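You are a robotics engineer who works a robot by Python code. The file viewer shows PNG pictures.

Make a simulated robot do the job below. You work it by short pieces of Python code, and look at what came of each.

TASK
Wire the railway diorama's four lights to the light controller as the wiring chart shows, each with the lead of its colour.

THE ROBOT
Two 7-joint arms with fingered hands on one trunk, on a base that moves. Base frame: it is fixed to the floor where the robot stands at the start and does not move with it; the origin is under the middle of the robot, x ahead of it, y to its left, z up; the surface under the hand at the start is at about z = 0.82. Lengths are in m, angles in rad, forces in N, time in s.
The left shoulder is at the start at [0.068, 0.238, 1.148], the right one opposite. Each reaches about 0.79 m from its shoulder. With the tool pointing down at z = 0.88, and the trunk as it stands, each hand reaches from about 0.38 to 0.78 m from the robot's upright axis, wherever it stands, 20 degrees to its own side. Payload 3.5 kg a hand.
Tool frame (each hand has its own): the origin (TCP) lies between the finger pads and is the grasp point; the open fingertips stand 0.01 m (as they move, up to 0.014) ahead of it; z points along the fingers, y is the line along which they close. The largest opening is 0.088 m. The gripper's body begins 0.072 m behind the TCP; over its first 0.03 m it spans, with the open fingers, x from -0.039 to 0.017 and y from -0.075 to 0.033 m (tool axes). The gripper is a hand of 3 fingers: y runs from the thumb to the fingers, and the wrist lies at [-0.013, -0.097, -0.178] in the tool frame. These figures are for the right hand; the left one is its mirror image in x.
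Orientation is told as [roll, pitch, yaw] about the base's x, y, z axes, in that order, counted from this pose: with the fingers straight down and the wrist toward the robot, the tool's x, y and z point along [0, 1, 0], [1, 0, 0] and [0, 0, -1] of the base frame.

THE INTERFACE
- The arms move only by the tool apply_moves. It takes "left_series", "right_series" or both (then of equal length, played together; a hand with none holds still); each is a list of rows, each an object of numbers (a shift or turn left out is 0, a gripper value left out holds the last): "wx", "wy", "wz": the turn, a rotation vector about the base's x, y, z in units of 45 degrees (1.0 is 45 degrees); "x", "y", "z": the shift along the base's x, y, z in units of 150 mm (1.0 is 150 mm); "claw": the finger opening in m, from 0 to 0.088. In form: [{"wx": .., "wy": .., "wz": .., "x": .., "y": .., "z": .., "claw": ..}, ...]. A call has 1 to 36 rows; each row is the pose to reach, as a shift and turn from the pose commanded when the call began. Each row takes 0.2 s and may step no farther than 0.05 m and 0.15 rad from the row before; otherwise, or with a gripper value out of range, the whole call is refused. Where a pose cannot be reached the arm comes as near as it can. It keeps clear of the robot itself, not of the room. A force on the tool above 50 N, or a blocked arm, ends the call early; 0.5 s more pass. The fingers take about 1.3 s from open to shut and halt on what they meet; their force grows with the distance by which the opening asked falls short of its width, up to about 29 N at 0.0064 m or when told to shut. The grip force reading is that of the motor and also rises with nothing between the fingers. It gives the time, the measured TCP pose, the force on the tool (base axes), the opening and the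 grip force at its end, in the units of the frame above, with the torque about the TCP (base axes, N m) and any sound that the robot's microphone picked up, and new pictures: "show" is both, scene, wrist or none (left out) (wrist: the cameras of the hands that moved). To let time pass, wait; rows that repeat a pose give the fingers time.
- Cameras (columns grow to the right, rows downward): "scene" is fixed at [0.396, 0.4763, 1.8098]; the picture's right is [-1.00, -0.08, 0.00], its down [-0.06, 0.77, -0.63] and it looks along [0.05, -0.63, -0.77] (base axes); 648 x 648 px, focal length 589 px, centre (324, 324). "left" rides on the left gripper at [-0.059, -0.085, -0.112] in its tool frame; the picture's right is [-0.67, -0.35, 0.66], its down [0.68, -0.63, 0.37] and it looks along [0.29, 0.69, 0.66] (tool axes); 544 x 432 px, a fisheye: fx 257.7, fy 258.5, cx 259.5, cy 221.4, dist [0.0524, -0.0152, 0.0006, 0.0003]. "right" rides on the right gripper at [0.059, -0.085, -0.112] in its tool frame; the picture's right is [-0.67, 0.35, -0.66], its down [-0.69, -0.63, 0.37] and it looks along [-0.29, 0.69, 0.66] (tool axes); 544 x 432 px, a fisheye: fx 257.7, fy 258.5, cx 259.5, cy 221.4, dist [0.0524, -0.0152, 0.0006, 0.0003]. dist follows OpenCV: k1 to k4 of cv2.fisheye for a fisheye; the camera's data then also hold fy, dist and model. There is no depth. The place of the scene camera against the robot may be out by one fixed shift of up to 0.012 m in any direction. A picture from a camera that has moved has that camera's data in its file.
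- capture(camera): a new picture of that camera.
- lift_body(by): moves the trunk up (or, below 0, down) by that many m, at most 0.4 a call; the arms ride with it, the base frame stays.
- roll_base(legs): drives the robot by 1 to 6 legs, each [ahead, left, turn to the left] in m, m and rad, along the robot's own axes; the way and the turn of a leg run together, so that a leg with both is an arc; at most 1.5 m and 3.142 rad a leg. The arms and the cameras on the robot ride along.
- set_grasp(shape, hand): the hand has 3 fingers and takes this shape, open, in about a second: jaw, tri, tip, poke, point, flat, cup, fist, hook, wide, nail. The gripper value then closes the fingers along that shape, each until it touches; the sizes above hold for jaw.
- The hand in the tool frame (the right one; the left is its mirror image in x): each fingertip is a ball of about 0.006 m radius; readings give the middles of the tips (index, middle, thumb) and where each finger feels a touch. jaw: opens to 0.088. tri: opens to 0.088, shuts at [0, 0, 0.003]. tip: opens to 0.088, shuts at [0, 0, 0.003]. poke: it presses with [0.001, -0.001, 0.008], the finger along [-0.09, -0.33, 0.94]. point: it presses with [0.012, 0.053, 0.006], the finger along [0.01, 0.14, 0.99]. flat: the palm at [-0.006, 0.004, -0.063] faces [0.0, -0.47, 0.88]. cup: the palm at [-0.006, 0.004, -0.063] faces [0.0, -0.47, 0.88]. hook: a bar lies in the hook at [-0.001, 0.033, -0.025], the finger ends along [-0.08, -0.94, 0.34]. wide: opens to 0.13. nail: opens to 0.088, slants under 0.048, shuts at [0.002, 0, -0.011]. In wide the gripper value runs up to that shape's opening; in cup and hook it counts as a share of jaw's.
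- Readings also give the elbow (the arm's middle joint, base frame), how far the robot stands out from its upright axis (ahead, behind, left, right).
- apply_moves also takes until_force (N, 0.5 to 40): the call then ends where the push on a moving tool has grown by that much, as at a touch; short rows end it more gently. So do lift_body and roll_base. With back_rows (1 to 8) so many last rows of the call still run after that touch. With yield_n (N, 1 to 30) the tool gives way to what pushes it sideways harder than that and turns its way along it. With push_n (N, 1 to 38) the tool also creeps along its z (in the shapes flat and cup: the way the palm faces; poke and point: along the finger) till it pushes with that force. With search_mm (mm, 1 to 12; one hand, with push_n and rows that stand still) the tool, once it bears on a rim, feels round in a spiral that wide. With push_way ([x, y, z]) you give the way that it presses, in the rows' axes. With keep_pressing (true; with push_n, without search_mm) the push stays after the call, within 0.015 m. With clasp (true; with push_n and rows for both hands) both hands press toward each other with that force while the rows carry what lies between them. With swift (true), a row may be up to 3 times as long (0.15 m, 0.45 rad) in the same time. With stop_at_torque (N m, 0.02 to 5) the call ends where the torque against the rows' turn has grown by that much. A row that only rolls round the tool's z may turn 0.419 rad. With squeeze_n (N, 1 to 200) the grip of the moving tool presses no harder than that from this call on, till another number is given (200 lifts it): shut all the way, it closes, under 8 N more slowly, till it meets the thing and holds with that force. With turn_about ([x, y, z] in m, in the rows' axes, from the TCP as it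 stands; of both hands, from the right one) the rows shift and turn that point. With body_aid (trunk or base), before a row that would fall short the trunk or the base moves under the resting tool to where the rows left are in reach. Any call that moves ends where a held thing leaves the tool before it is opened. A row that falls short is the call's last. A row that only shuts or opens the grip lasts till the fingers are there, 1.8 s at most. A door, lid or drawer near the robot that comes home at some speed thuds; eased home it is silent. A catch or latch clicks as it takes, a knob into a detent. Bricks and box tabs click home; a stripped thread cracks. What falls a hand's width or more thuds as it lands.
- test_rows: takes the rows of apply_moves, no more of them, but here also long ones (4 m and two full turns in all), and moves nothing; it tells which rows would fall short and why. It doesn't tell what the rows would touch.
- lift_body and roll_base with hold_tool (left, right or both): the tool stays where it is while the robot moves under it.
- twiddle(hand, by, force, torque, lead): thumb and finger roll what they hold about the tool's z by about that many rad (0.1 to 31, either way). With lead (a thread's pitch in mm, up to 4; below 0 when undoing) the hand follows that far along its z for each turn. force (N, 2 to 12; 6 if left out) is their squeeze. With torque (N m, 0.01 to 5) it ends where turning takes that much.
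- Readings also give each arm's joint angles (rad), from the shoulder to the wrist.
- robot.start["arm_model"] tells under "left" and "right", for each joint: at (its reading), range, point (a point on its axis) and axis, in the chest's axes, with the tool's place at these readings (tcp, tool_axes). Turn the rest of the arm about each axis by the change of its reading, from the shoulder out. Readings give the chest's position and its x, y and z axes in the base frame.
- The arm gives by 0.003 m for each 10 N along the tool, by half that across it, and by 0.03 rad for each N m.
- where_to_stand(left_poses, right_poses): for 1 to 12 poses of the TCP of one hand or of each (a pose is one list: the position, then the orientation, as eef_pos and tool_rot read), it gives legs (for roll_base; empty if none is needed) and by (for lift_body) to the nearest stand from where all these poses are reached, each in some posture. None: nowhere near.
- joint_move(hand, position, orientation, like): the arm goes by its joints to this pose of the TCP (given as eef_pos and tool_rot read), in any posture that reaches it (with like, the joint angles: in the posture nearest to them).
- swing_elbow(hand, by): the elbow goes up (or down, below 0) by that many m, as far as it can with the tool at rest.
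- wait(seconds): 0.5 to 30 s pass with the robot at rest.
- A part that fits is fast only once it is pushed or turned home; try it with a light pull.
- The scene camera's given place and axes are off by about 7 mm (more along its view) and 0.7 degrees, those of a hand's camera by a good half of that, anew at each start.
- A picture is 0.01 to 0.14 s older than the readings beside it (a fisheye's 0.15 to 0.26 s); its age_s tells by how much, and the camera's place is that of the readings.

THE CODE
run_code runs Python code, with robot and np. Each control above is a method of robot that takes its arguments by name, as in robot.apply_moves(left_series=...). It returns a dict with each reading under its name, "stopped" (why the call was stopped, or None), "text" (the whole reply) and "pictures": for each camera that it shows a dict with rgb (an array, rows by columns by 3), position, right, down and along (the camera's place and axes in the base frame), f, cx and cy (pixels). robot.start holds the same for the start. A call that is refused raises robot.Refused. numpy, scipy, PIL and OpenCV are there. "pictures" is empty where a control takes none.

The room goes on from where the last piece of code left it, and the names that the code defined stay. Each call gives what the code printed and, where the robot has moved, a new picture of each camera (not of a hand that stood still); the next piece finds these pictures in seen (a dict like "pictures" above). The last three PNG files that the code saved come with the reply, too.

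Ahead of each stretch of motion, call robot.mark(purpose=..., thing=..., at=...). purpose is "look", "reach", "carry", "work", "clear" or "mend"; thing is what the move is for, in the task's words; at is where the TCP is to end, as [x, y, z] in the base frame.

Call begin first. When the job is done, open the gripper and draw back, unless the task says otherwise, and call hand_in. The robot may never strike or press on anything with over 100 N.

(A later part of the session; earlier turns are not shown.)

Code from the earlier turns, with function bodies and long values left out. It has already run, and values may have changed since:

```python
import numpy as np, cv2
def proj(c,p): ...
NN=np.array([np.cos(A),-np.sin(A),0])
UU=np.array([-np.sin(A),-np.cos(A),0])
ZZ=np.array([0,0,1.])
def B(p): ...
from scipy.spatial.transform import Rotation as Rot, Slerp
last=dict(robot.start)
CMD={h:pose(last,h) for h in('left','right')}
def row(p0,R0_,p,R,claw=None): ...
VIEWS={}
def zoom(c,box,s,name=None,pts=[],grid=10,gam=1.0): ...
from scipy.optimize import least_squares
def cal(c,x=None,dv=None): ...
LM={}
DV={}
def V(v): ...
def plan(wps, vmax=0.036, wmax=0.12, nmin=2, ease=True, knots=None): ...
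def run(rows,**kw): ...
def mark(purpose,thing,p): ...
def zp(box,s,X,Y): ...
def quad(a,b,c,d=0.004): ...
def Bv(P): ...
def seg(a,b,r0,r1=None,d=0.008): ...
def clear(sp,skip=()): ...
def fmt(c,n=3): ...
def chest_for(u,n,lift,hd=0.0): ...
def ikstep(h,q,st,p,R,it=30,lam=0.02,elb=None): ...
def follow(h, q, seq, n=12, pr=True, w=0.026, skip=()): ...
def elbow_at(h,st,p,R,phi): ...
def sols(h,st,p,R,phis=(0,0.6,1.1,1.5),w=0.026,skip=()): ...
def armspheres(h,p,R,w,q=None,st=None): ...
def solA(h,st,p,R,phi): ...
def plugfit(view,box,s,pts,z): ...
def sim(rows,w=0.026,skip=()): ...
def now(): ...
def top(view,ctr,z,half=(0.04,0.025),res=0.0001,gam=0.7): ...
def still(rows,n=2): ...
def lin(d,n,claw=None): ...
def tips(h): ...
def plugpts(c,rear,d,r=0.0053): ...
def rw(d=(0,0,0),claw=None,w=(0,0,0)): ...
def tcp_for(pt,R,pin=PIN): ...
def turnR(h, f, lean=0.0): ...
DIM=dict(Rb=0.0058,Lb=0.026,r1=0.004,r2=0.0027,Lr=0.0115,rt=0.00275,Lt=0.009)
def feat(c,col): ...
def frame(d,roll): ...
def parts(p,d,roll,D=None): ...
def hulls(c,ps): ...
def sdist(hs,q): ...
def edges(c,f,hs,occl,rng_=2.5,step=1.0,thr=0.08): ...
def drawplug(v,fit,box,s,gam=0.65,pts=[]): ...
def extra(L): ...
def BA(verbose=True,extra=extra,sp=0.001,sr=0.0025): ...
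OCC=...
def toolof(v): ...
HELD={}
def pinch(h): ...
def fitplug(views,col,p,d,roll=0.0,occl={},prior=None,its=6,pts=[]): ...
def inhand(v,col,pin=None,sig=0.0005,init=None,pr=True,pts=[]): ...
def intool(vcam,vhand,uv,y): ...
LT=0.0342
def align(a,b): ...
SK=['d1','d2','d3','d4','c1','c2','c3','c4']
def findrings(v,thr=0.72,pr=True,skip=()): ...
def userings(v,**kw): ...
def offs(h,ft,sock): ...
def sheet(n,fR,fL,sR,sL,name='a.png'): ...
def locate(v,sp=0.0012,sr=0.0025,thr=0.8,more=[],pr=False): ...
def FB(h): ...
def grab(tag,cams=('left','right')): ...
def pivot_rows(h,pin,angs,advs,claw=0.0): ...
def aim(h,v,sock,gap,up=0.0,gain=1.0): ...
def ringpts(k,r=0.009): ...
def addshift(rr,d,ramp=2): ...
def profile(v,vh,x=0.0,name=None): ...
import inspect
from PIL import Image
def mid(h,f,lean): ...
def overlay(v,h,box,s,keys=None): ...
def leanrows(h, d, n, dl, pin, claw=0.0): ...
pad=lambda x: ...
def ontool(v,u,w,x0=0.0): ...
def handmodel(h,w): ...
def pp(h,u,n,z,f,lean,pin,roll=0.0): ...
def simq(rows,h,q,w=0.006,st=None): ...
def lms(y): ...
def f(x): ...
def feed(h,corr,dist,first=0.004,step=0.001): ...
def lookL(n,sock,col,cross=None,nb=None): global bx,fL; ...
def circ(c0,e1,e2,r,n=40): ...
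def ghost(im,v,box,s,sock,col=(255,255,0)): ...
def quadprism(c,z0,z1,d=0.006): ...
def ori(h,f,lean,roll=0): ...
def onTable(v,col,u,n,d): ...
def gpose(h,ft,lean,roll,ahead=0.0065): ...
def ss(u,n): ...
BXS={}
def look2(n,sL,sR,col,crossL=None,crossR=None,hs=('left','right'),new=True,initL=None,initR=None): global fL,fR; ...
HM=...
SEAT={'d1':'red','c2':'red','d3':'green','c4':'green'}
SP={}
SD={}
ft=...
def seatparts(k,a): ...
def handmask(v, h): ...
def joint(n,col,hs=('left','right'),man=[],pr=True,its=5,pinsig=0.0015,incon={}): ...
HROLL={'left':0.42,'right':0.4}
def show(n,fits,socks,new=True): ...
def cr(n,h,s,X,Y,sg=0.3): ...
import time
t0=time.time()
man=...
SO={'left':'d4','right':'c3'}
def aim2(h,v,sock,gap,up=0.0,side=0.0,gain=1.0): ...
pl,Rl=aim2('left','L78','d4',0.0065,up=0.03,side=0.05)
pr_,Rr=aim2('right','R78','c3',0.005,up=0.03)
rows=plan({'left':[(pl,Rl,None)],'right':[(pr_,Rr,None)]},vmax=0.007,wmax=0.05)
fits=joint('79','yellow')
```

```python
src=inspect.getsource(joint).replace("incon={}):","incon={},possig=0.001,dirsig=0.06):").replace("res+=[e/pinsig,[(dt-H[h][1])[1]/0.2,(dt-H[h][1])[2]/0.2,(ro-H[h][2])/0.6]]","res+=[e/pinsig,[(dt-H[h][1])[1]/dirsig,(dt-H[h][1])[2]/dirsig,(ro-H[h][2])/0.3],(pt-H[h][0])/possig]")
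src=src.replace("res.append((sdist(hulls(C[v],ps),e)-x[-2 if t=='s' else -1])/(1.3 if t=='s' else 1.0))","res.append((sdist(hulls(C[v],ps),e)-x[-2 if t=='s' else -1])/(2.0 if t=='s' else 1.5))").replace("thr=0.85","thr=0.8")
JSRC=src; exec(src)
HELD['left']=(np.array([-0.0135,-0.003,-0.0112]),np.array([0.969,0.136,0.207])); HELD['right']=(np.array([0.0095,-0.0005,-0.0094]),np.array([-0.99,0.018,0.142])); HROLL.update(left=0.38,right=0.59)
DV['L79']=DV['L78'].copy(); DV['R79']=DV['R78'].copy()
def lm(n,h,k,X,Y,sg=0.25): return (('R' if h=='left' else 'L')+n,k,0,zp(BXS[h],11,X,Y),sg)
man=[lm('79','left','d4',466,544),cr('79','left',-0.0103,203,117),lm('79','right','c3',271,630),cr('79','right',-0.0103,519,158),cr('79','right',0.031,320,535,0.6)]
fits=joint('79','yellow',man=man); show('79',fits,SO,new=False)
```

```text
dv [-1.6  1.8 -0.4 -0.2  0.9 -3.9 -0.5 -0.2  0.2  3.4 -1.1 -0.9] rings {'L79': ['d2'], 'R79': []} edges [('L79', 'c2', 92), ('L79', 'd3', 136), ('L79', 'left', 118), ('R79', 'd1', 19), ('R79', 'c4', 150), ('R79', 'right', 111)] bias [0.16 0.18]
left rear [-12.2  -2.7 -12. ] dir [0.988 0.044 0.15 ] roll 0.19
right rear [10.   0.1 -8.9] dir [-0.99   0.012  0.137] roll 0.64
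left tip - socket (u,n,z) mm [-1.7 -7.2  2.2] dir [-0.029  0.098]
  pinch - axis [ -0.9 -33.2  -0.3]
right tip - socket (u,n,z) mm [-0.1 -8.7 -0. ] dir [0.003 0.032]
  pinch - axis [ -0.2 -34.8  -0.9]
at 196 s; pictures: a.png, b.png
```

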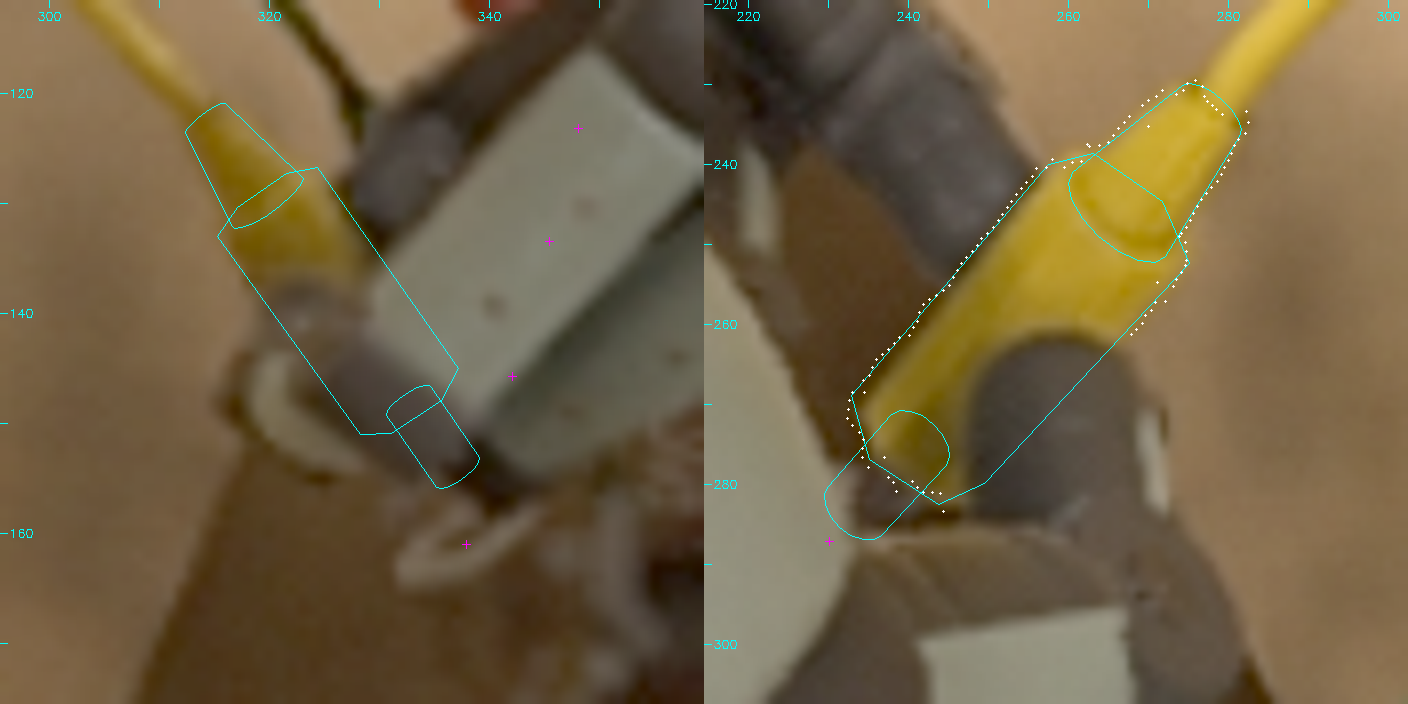

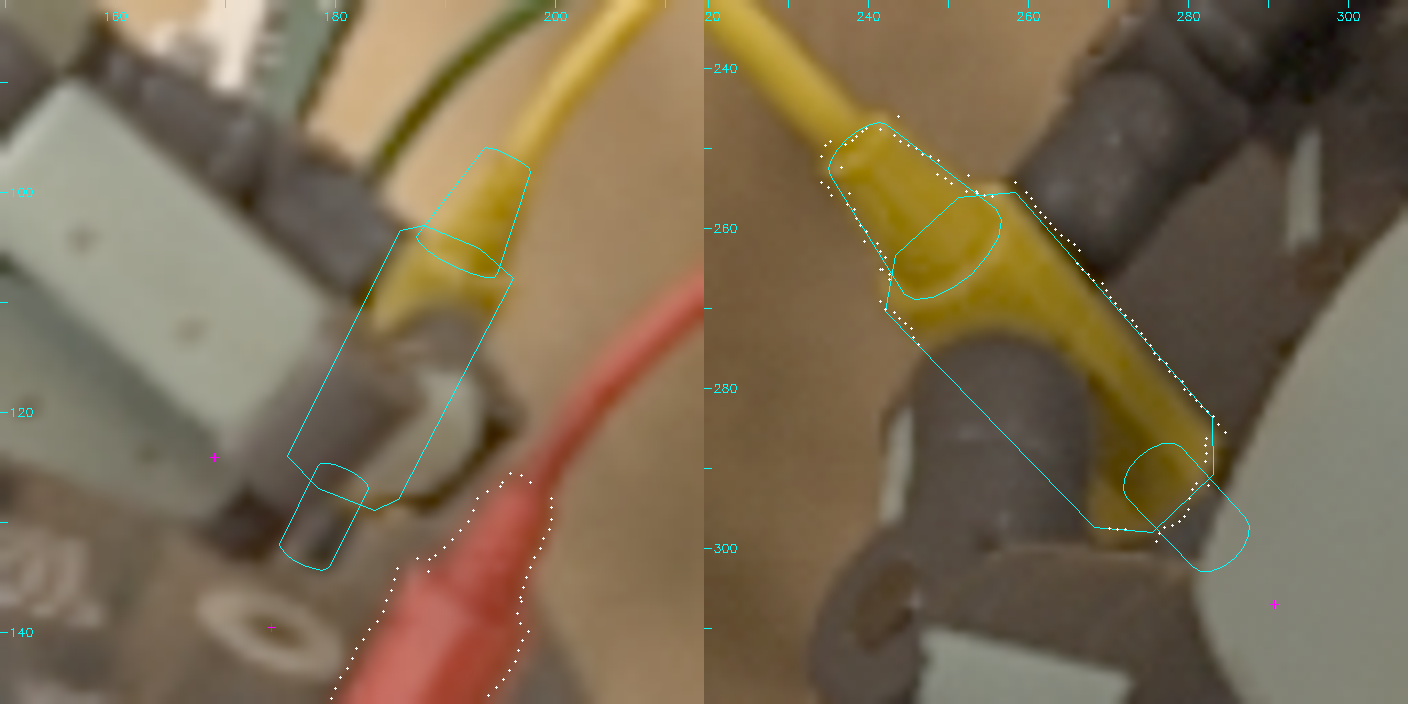

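```python
mark('work','yellow lead into DIM',CMD['right'][0]+0.018*NN)
p0=CMD['right'][0].copy()
r=run(feed('right',0.0003*ZZ,0.014,first=0.005),until_force=4.5,squeeze_n=14); tips('right'); print(FB('right'),B(CMD['right'][0])-B(p0))
grab('80'); DV['L80']=DV['L79'].copy(); DV['R80']=DV['R79'].copy()
HL=HELD['left']
fits=joint('80','yellow',possig=0.0007,dirsig=0.03); show('80',fits,SO)
```

```text
t 198.9 stopped: stopped in row 10 (right hand): the force on the tool changed by as much as was asked; the commanded pose now lies on the row's line, as far along as the tool got | base [ 0.2374 -0.5322] 0.009 chest [-0.0998, -0.2166, 1.148]
  right B [ 0.3398 -0.0143  0.8507] rot [-0.17, 0.047, 1.321] F [-0.8, -1.8, 0.1] T [0.03, 0.0, -0.02] w 0.0058 g 14.0 elb [ 0.6416 -0.2112  1.1209] q [1.365, 0.969, -1.431, 1.662, 1.951, -0.805, -0.567]
  >> right joints allow a turn about the tool's z of: [0.349, -3.665]
  >> stopped in row 10 (right hand): the force on the tool changed by as much as was asked; the commanded pose now lies on the row's line, as far along as the tool got
   right tips [[0.0051, 0.0074, -0.0113], [-0.0072, -0.0008, -0.0489], [0.0015, -0.0112, -0.0108]] touch [[0.0039, 0.0042, -0.0085], None, [0.0019, -0.0074, -0.0096]]
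[ 1.9 -0.4  0.1] [ 0.0006  0.0113 -0.0004]
dv [ 0.2  1.4  0.1  1.7 -0.3 -0.1  0.2 -1.7  0.5 -0.9  0.1  1.5] rings {'L80': ['d2'], 'R80': []} edges [('L80', 'c2', 88), ('L80', 'd3', 142), ('L80', 'c4', 10), ('L80', 'left', 117), ('R80', 'd1', 13), ('R80', 'c2', 37), ('R80', 'c4', 146), ('R80', 'right', 104)] bias [0.13 0.29]
left rear [-12.7  -3.1 -11.1] dir [0.986 0.045 0.162] roll 0.17
right rear [11.8  1.5 -9.5] dir [-0.991  0.033  0.127] roll 0.59
left tip - socket (u,n,z) mm [-1.6 -5.5  1.1] dir [-0.033  0.087]
  pinch - axis [ -0.8 -31.6  -1.2]
right tip - socket (u,n,z) mm [-0.4  1.9  0.4] dir [-0.019  0.042]
  pinch - axis [  0.1 -24.3  -0.7]
at 199 s; pictures: scene, right, a.png, b.png
```

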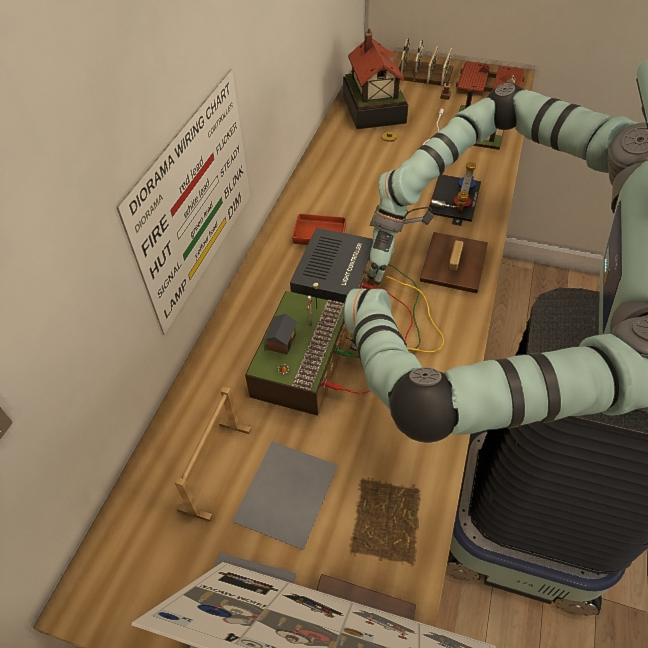

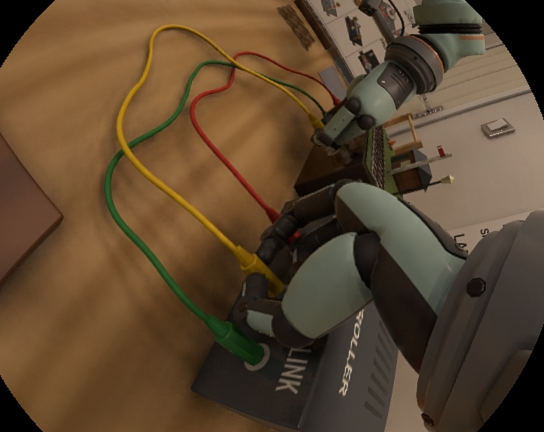

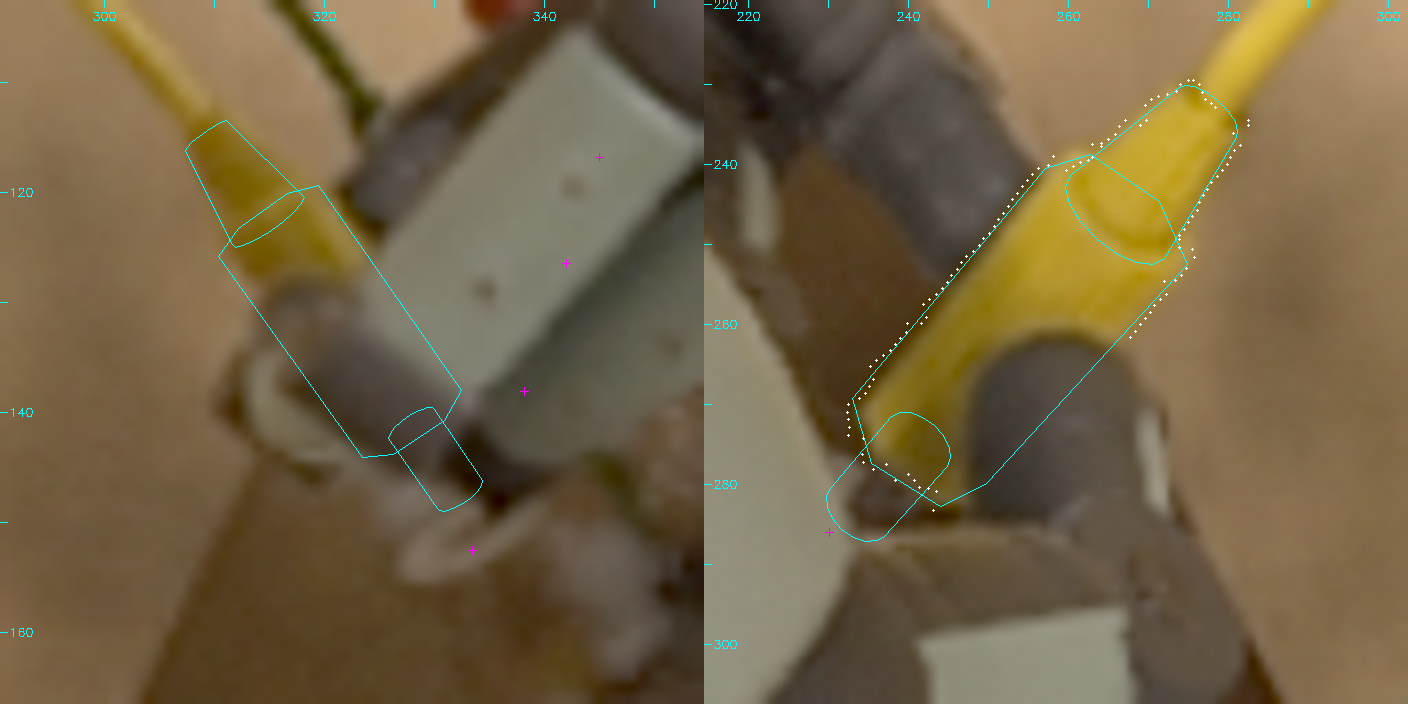

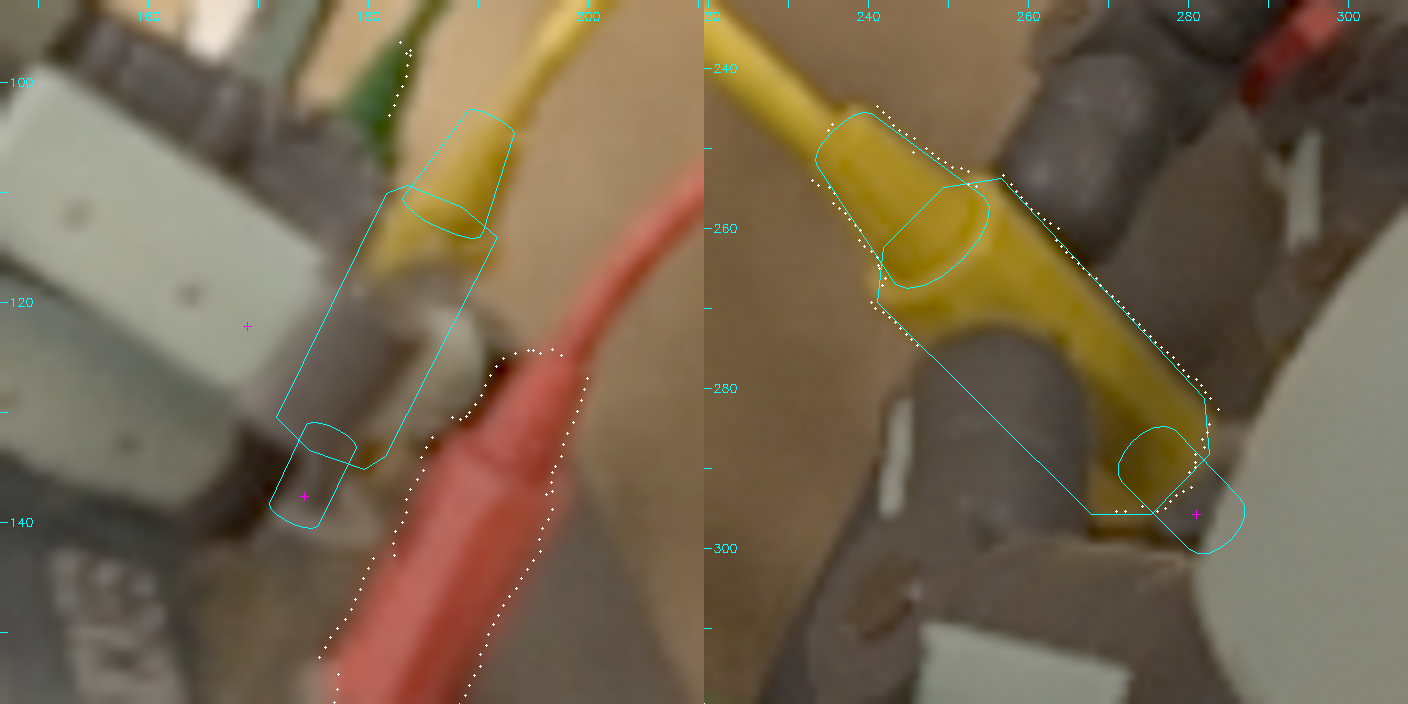

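```python
p0=CMD['right'][0].copy()
N=14; rr=pivot_rows('right',[0.003,-0.001,-0.0095],[min(0.14,0.025*(i+1)) for i in range(N)],[0.0003]+[0.001*i for i in range(1,N)])
addshift(rr,0.0005*UU+0.0003*ZZ)
r=run({'right_series':rr},until_force=17,squeeze_n=28); tips('right'); print(FB('right'),B(CMD['right'][0])-B(p0))
def seatlook(n,h,sock):
    own,oth=('L','R') if h=='left' else('R','L')
    grab(n); DV['L'+n]=DV[[k for k in DV if k[0]=='L' and k!='L'+n][-1]].copy(); DV['R'+n]=DV[[k for k in DV if k[0]=='R' and k!='R'+n][-1]].copy()
    joint(n,'yellow',hs=(),pr=False,its=3)
    P_=[LM[sock],LM[sock]-0.0262*NN,LM[sock]-0.0365*NN]
    u,w=proj(V(oth+n),P_[1]*0.5+P_[0]*0.5); bx=(int(u)-32,int(w)-36,int(u)+32,int(w)+28)
    a=zoom(V(oth+n),bx,11,gam=0.55,pts=P_); b=zoom(V(own+n),(205,215,315,325),6.4,gam=0.55,pts=P_)
    Image.fromarray(np.hstack([a,b])).save('a.png')
seatlook('81','right','c3')
```

```text
t 202.2 stopped: None | base [ 0.2374 -0.5322] 0.009 chest [-0.1026, -0.216, 1.1476]
  right B [ 0.3381 -0.0041  0.8515] rot [-0.3, 0.047, 1.319] F [-12.4, 4.0, -5.2] T [-0.06, -0.03, 0.05] w 0.0043 g 27.4 elb [ 0.6434 -0.2096  1.1226] q [1.356, 0.981, -1.44, 1.707, 1.749, -0.703, -0.517]
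  >> right joints allow a turn about the tool's z of: [0.175, -3.84]
  >> heard: snap
   right tips [[0.0032, 0.0086, -0.0102], [-0.0072, -0.0008, -0.0489], [0.0047, -0.0101, -0.0124]] touch [[0.0024, 0.0035, -0.0083], None, [0.0044, -0.0069, -0.0088]]
[ -1.  -13.   -5.2] [-0.0017  0.0102  0.0008]
at 202 s; pictures: scene, right, a.png
```

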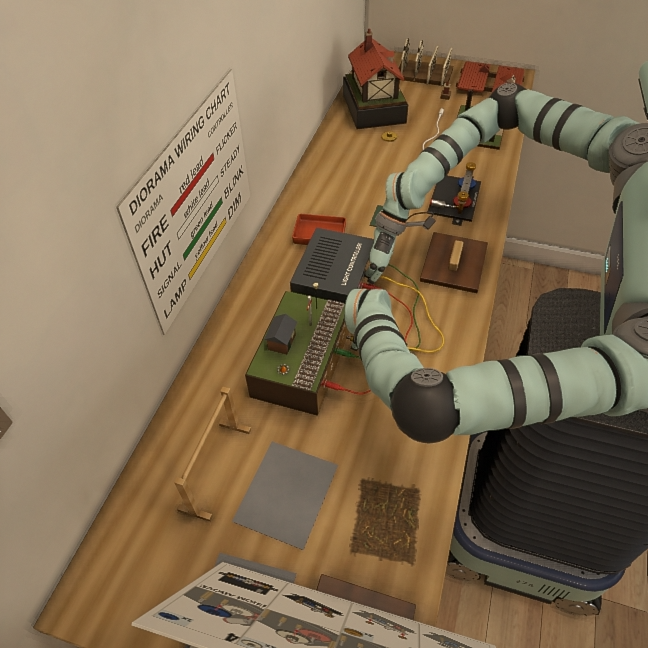

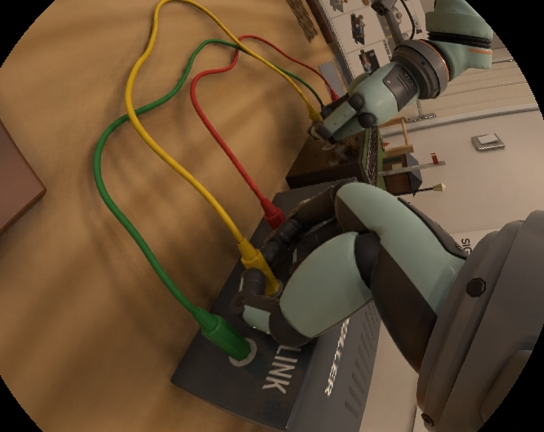

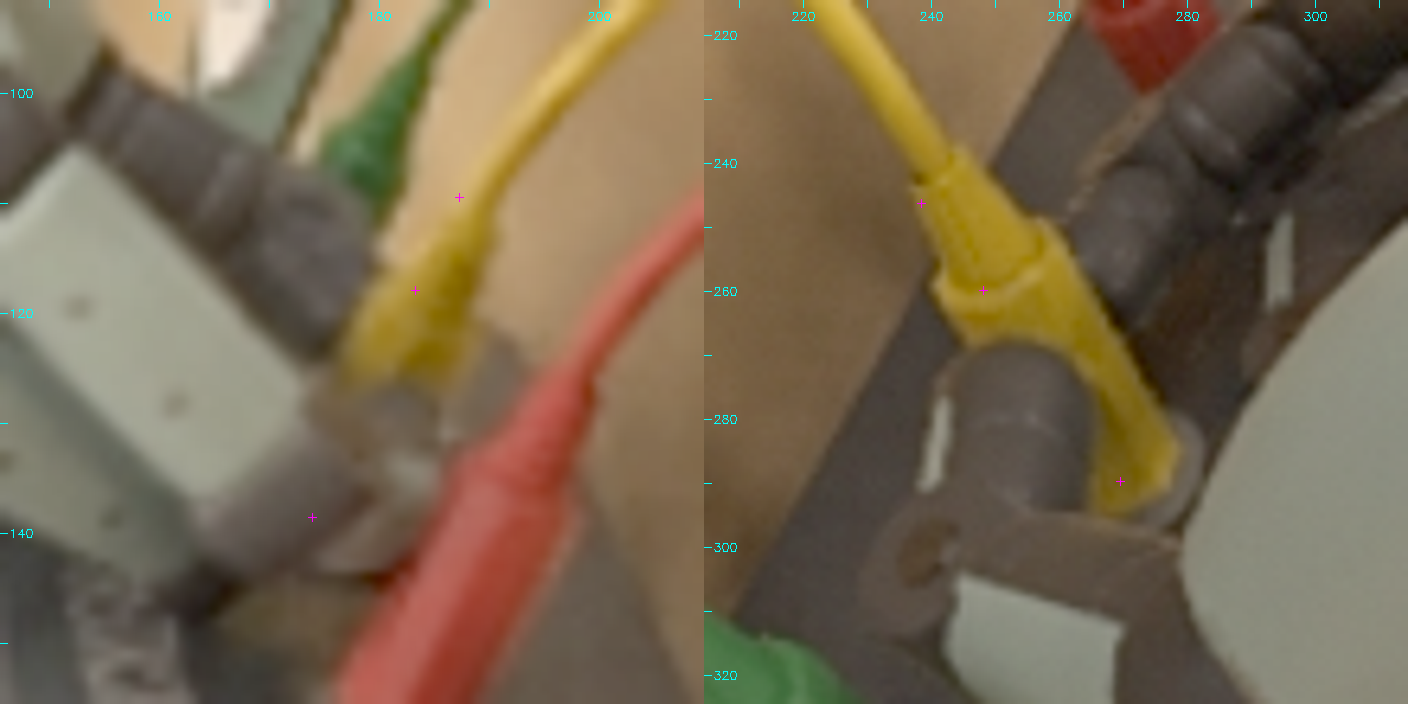

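```python
d=-0.0086*NN-0.001*ZZ
r=run({'right_series':[rw(d*0.3),rw(d*0.6),rw(d*0.85),rw(d),rw(d),rw(d)]}); tips('right'); print(FB('right'))
seatlook('82','right','c3')
fits=joint('82','yellow',hs=('left',),possig=0.001,dirsig=0.06); 
u,w=proj(V('R82'),fits['left'][0]+0.017*fits['left'][1]); BXS['left']=(int(u)-32,int(w)-32,int(u)+32,int(w)+32)
Image.fromarray(np.hstack([zoom(V('R82'),BXS['left'],11,gam=0.5),zoom(V('L82'),(215,250,259,294),16,gam=0.45)])).save('b.png')
```

```text
t 203.5 stopped: None | base [ 0.2374 -0.5321] 0.009 chest [-0.0982, -0.2172, 1.1489]
  right B [ 0.3407 -0.0079  0.8501] rot [-0.306, 0.044, 1.316] F [2.5, -1.4, -1.9] T [0.06, 0.08, -0.04] w 0.0037 g 27.6 elb [ 0.6486 -0.215   1.1222] q [1.351, 0.998, -1.443, 1.742, 1.703, -0.688, -0.482]
  >> right joints allow a turn about the tool's z of: [2.967, -3.84]
   right tips [[0.0032, 0.0086, -0.0102], [-0.0072, -0.0008, -0.0489], [0.0014, -0.01, -0.0122]] touch [[0.0011, 0.004, -0.0076], None, [0.0015, -0.0068, -0.0093]]
[ 0.8  2.8 -1.9]
dv [ 0.2  2.1 -0.9  3.6  0.  -0.4  0.7 -1.3 -0.  -0.5  0.1  1.1] rings {'L82': ['d2'], 'R82': []} edges [('L82', 'c2', 84), ('L82', 'd3', 137), ('L82', 'c4', 19), ('L82', 'left', 116), ('R82', 'd1', 19), ('R82', 'c2', 50), ('R82', 'c4', 146)] bias [0.13 0.26]
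left rear [-12.3  -3.  -11.4] dir [0.985 0.049 0.165] roll 0.22
at 203 s; pictures: scene, right, a.png, b.png
```

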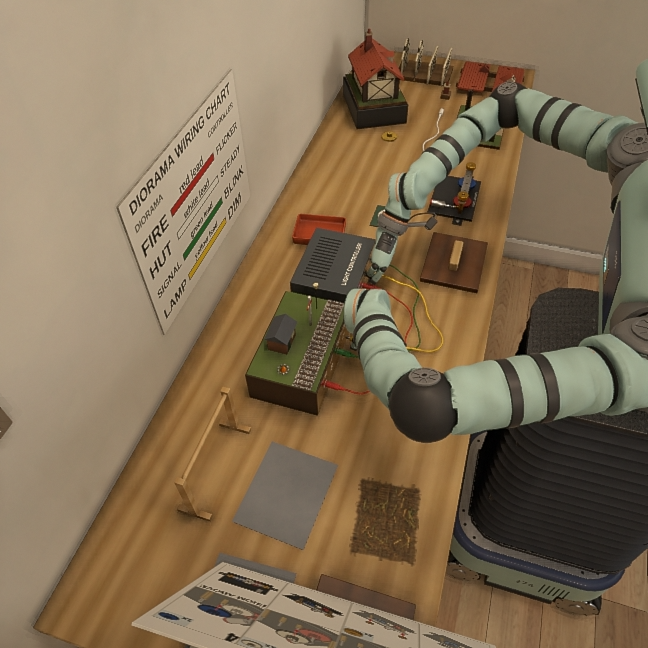

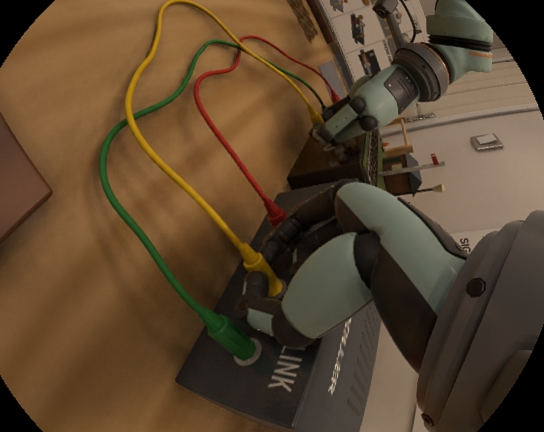

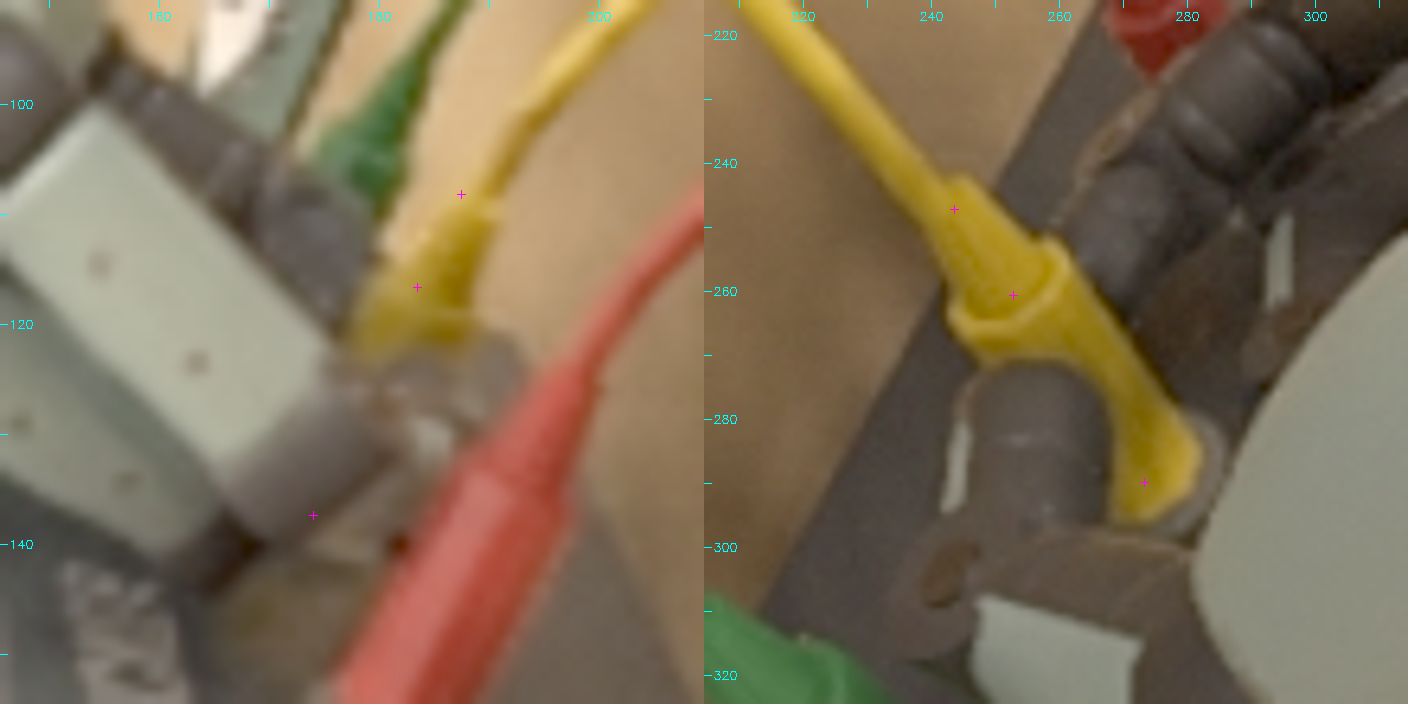

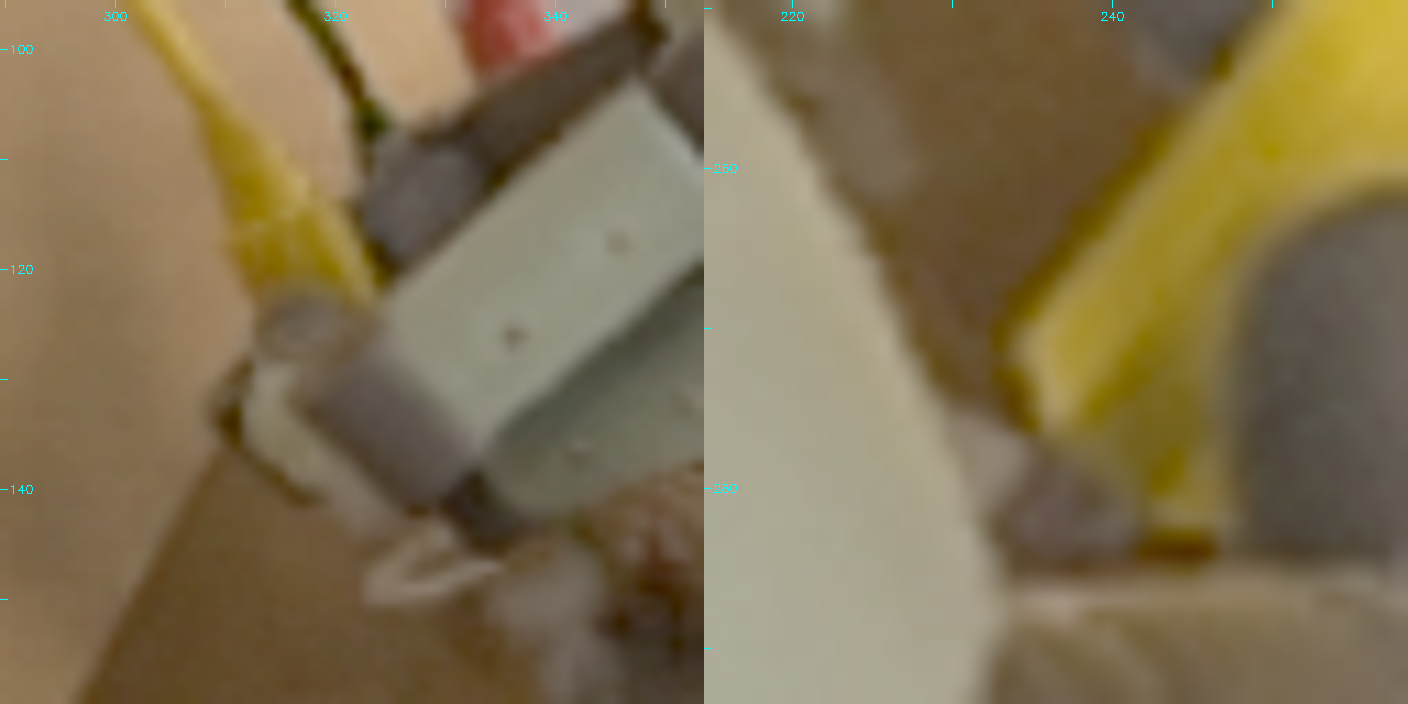

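```python
HELD['left']=(np.array([-0.0135,-0.003,-0.0112]),np.array([0.972,0.115,0.2])); HROLL['left']=0.35
man=[lm('82','left','d4',426,574),cr('82','left',-0.0103,210,112),('L82','left',LT,(235.5,280.5),0.4)]
fits=joint('82','yellow',hs=('left',),man=man,possig=0.001,dirsig=0.04); show('82',fits,SO,new=False)
```

```text
dv [ 0.   2.  -0.8  2.5 -0.5 -2.   0.8 -1.3  0.2  4.6 -0.4 -1.9] rings {'L82': ['d2'], 'R82': []} edges [('L82', 'c2', 82), ('L82', 'd3', 141), ('L82', 'c4', 19), ('L82', 'left', 111), ('R82', 'd1', 18), ('R82', 'c2', 53), ('R82', 'c4', 142)] bias [0.08 0.16]
left rear [-12.7  -3.2 -11.6] dir [0.972 0.101 0.213] roll 0.33
left tip - socket (u,n,z) mm [-0.7 -5.9 -0.5] dir [0.018 0.027]
  pinch - axis [ -1.2 -32.1  -1.2]
at 203 s; pictures: a.png
```

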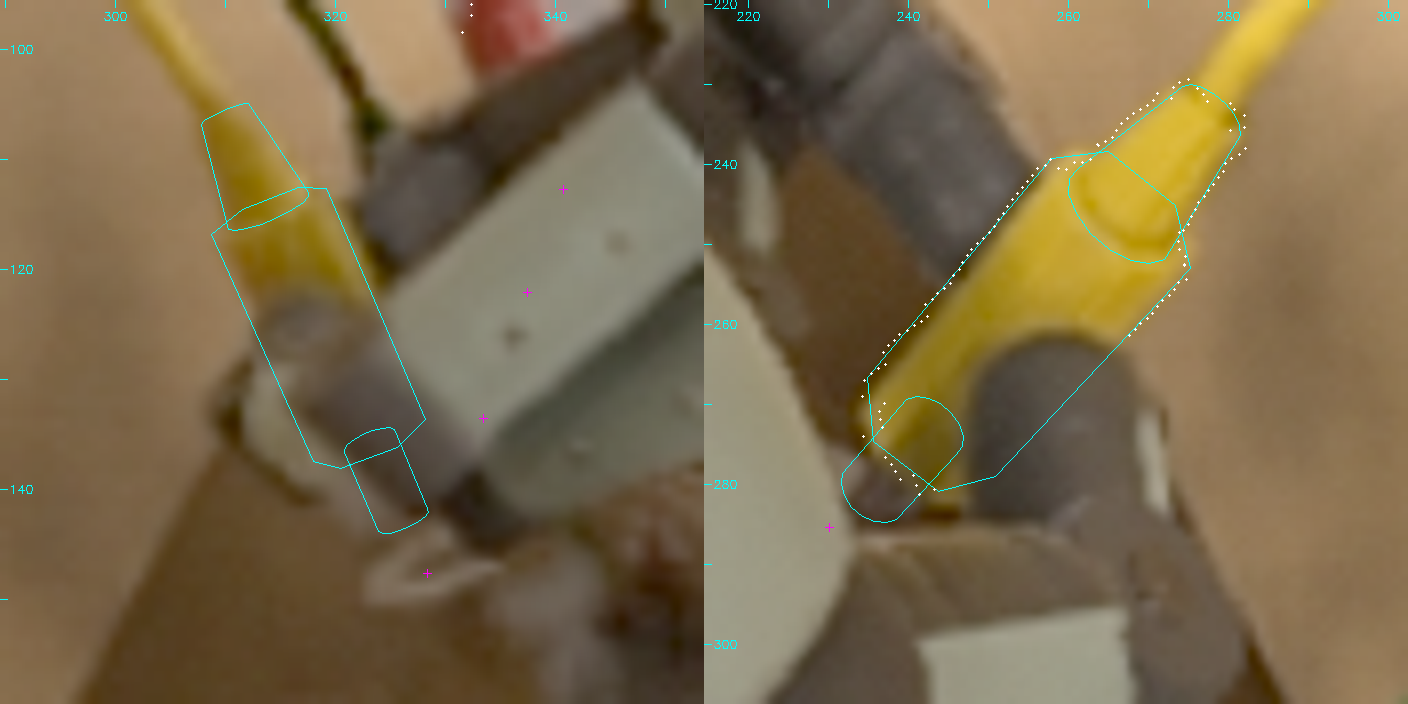

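```python
def turnrows(h,pin,rvec,d,n,claw=None):
    p,R=CMD[h]; c=p+R@np.array(pin); out=[]
    for i in range(1,n+1):
        f=i/n; Q=Rot.from_rotvec(np.array(rvec)*f).as_matrix(); out.append(row(p,R,c+Q@(p-c)+d*f,Q@R,claw))
    return out
tipL=HELD['left'][0]+LT*HELD['left'][1]
rl=turnrows('left',tipL,-0.06*ZZ,0.0007*UU+0.001*ZZ,5); rl=[rw()]*2+rl
rr=[rw(claw=0.013),rw(claw=0.013)]+[rw(ZZ*z-NN*n,0.013) for z,n in((0.003,0.0),(0.009,0.001),(0.016,0.003),(0.022,0.005),(0.025,0.006))]
mark('clear','yellow lead',CMD['right'][0]+0.025*ZZ)
r=run({'left_series':rl,'right_series':rr}); tips('left'); tips('right')
grab('83'); DV['L83']=DV['L82'].copy(); DV['R83']=DV['R82'].copy()
fits=joint('83','yellow',hs=('left',),possig=0.0007,dirsig=0.03); show('83',fits,SO)
Image.fromarray(np.hstack([zoom(V('R83'),BXS['left'],11,gam=0.5),zoom(V('L83'),(215,250,259,294),16,gam=0.45)])).save('b.png')
```

```text
t 205.8 stopped: None | base [ 0.2374 -0.5322] 0.009 chest [-0.0992, -0.2161, 1.1464]
  left B [ 0.1551 -0.0185  0.8508] rot [0.26, 0.125, -1.773] F [0.3, 0.2, -0.1] T [-0.04, 0.03, 0.01] w 0.0067 g 6.6 elb [-0.1418 -0.1966  1.1523] q [1.531, 0.904, -1.628, 1.724, 1.714, -0.689, -0.337]
  right B [ 0.341  -0.0149  0.8767] rot [-0.308, 0.044, 1.316] F [0.8, -0.1, 0.2] T [0.03, -0.02, -0.01] w 0.014 g 0.0 elb [ 0.6551 -0.217   1.139 ] q [1.391, 1.042, -1.431, 1.806, 1.717, -0.723, -0.428]
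  >> left joints allow a turn about the tool's z of: [3.84, -0.175]
  >> right joints allow a turn about the tool's z of: [2.967, -3.84]
   left tips [[-0.0026, 0.0083, -0.0106], [0.0075, -0.0026, -0.0487], [-0.002, -0.0121, -0.012]] touch [[-0.0027, 0.0042, -0.0096], None, [-0.0027, -0.0068, -0.0109]]
   right tips [[0.0016, 0.0133, -0.0099], [-0.0071, -0.003, -0.04], [0.0021, -0.013, -0.0113]] touch None
dv [ 1.3  1.4 -0.4 -1.3  1.5  4.6  2.2 -0.2 -3.2 -0.1 -0.2  1.2] rings {'L83': ['d2'], 'R83': []} edges [('L83', 'c2', 80), ('L83', 'd3', 143), ('L83', 'c4', 50), ('L83', 'left', 110), ('R83', 'd1', 20), ('R83', 'c2', 78), ('R83', 'c4', 142)] bias [0.08 0.43]
left rear [-14.4  -3.  -11.6] dir [0.975 0.079 0.209] roll 0.24
left tip - socket (u,n,z) mm [-0.2 -5.3  0.2] dir [0.05  0.037]
  pinch - axis [ -1.5 -31.4  -0.8]
at 206 s; pictures: scene, right, left, a.png, b.png
```

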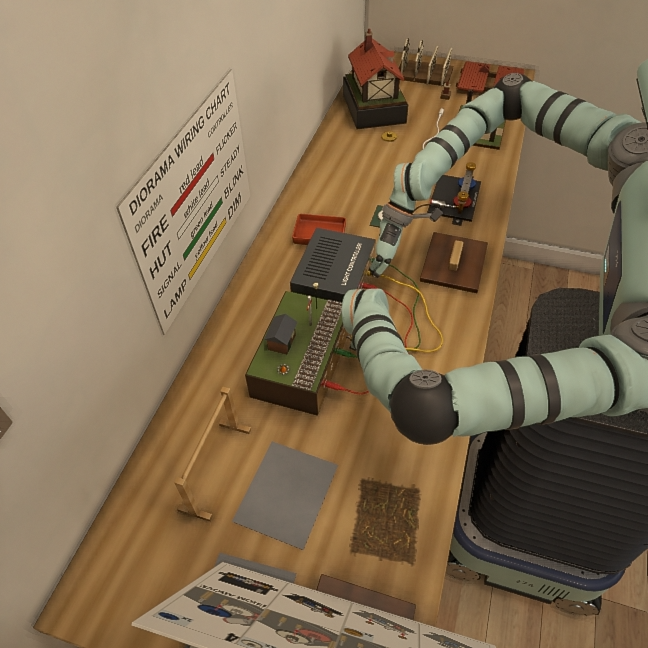

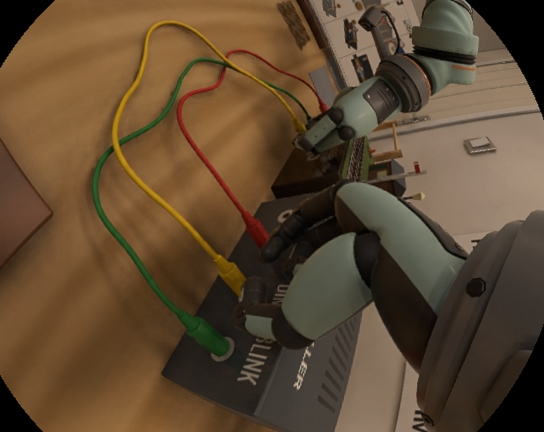

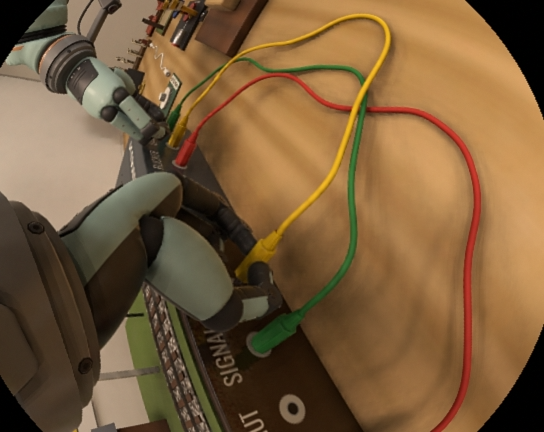

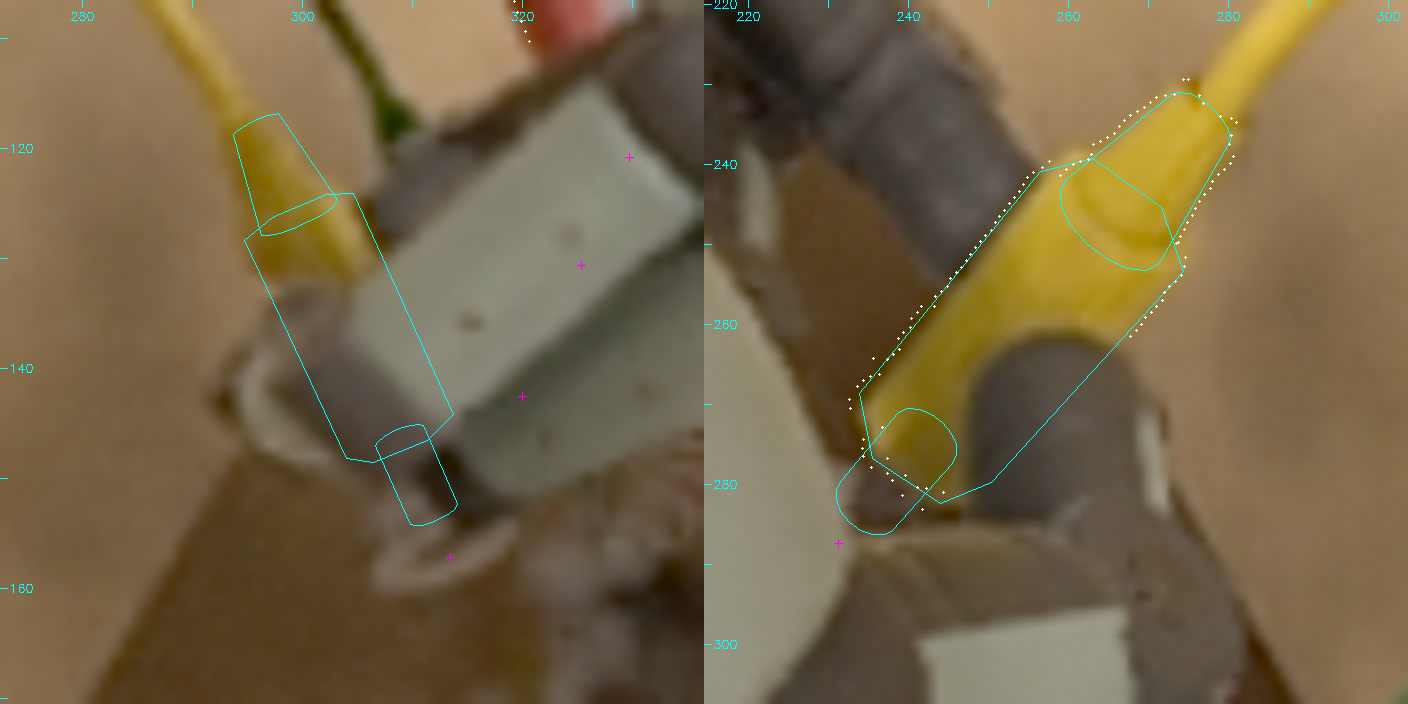

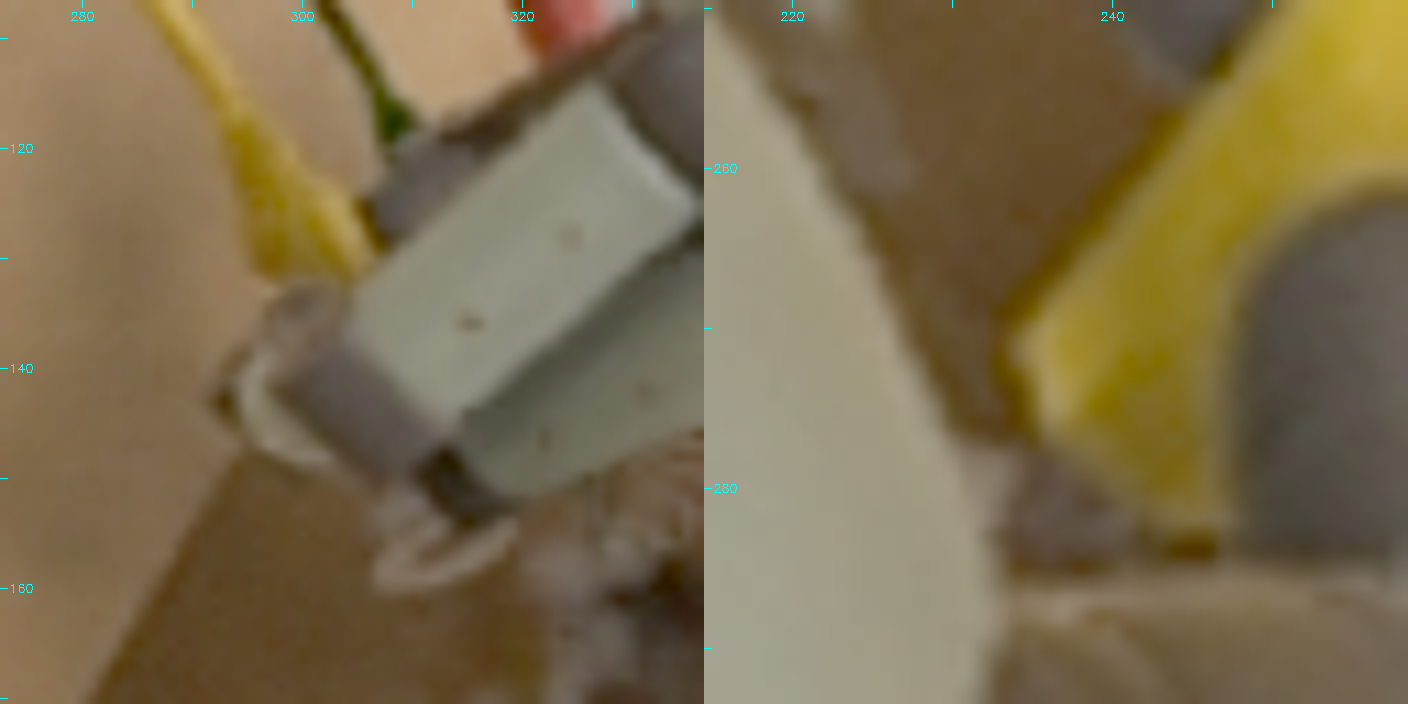

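```python
mark('work','yellow lead into LAMP',CMD['left'][0]+0.015*NN)
p0=CMD['left'][0].copy()
r=run(feed('left',-0.0005*UU+0.001*ZZ,0.011,first=0.002),until_force=4.5,squeeze_n=14); tips('left'); print(FB('left'),B(CMD['left'][0])-B(p0))
grab('84'); DV['L84']=DV['L82'].copy(); DV['R84']=DV['R83'].copy()
fits=joint('84','yellow',hs=('left',),possig=0.001,dirsig=0.03); show('84',fits,SO)
Image.fromarray(np.hstack([zoom(V('R84'),BXS['left'],11,gam=0.5),zoom(V('L84'),(215,250,259,294),16,gam=0.45)])).save('b.png')
```

```text
t 208.2 stopped: stopped in row 9 (left hand): the force on the tool changed by as much as was asked; the commanded pose now lies on the row's line, as far along as the tool got | base [ 0.2374 -0.5322] 0.009 chest [-0.0995, -0.2162, 1.1464]
  left B [ 0.1531 -0.0126  0.8514] rot [0.26, 0.125, -1.773] F [-2.2, -0.8, -0.2] T [-0.01, -0.03, -0.01] w 0.0066 g 10.5 elb [-0.1409 -0.1963  1.1511] q [1.527, 0.897, -1.618, 1.696, 1.747, -0.698, -0.374]
  >> left joints allow a turn about the tool's z of: [3.84, -0.175]
  >> stopped in row 9 (left hand): the force on the tool changed by as much as was asked; the commanded pose now lies on the row's line, as far along as the tool got
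   left tips [[-0.0026, 0.0083, -0.0106], [0.0075, -0.0026, -0.0487], [-0.0026, -0.0112, -0.0125]] touch [[-0.0022, 0.0036, -0.0091], None, [-0.0025, -0.0064, -0.0117]]
[ 1.3 -2.  -0.2] [-0.002   0.0059  0.0006]
dv [ 0.5  2.2 -0.8  0.1  0.9 -0.2  1.   0.  -0.2  0.2 -0.2  1.2] rings {'L84': ['d2'], 'R84': []} edges [('L84', 'c2', 90), ('L84', 'd3', 135), ('L84', 'c4', 57), ('L84', 'left', 114), ('R84', 'd1', 34), ('R84', 'c2', 78), ('R84', 'd3', 18), ('R84', 'c4', 145)] bias [-0.17  0.29]
left rear [-14.8  -1.4 -13.6] dir [0.976 0.065 0.208] roll -0.57
left tip - socket (u,n,z) mm [-1.3 -1.1  2.1] dir [0.042 0.04 ]
  pinch - axis [ -2.4 -27.3   1. ]
at 208 s; pictures: scene, left, a.png, b.png
```

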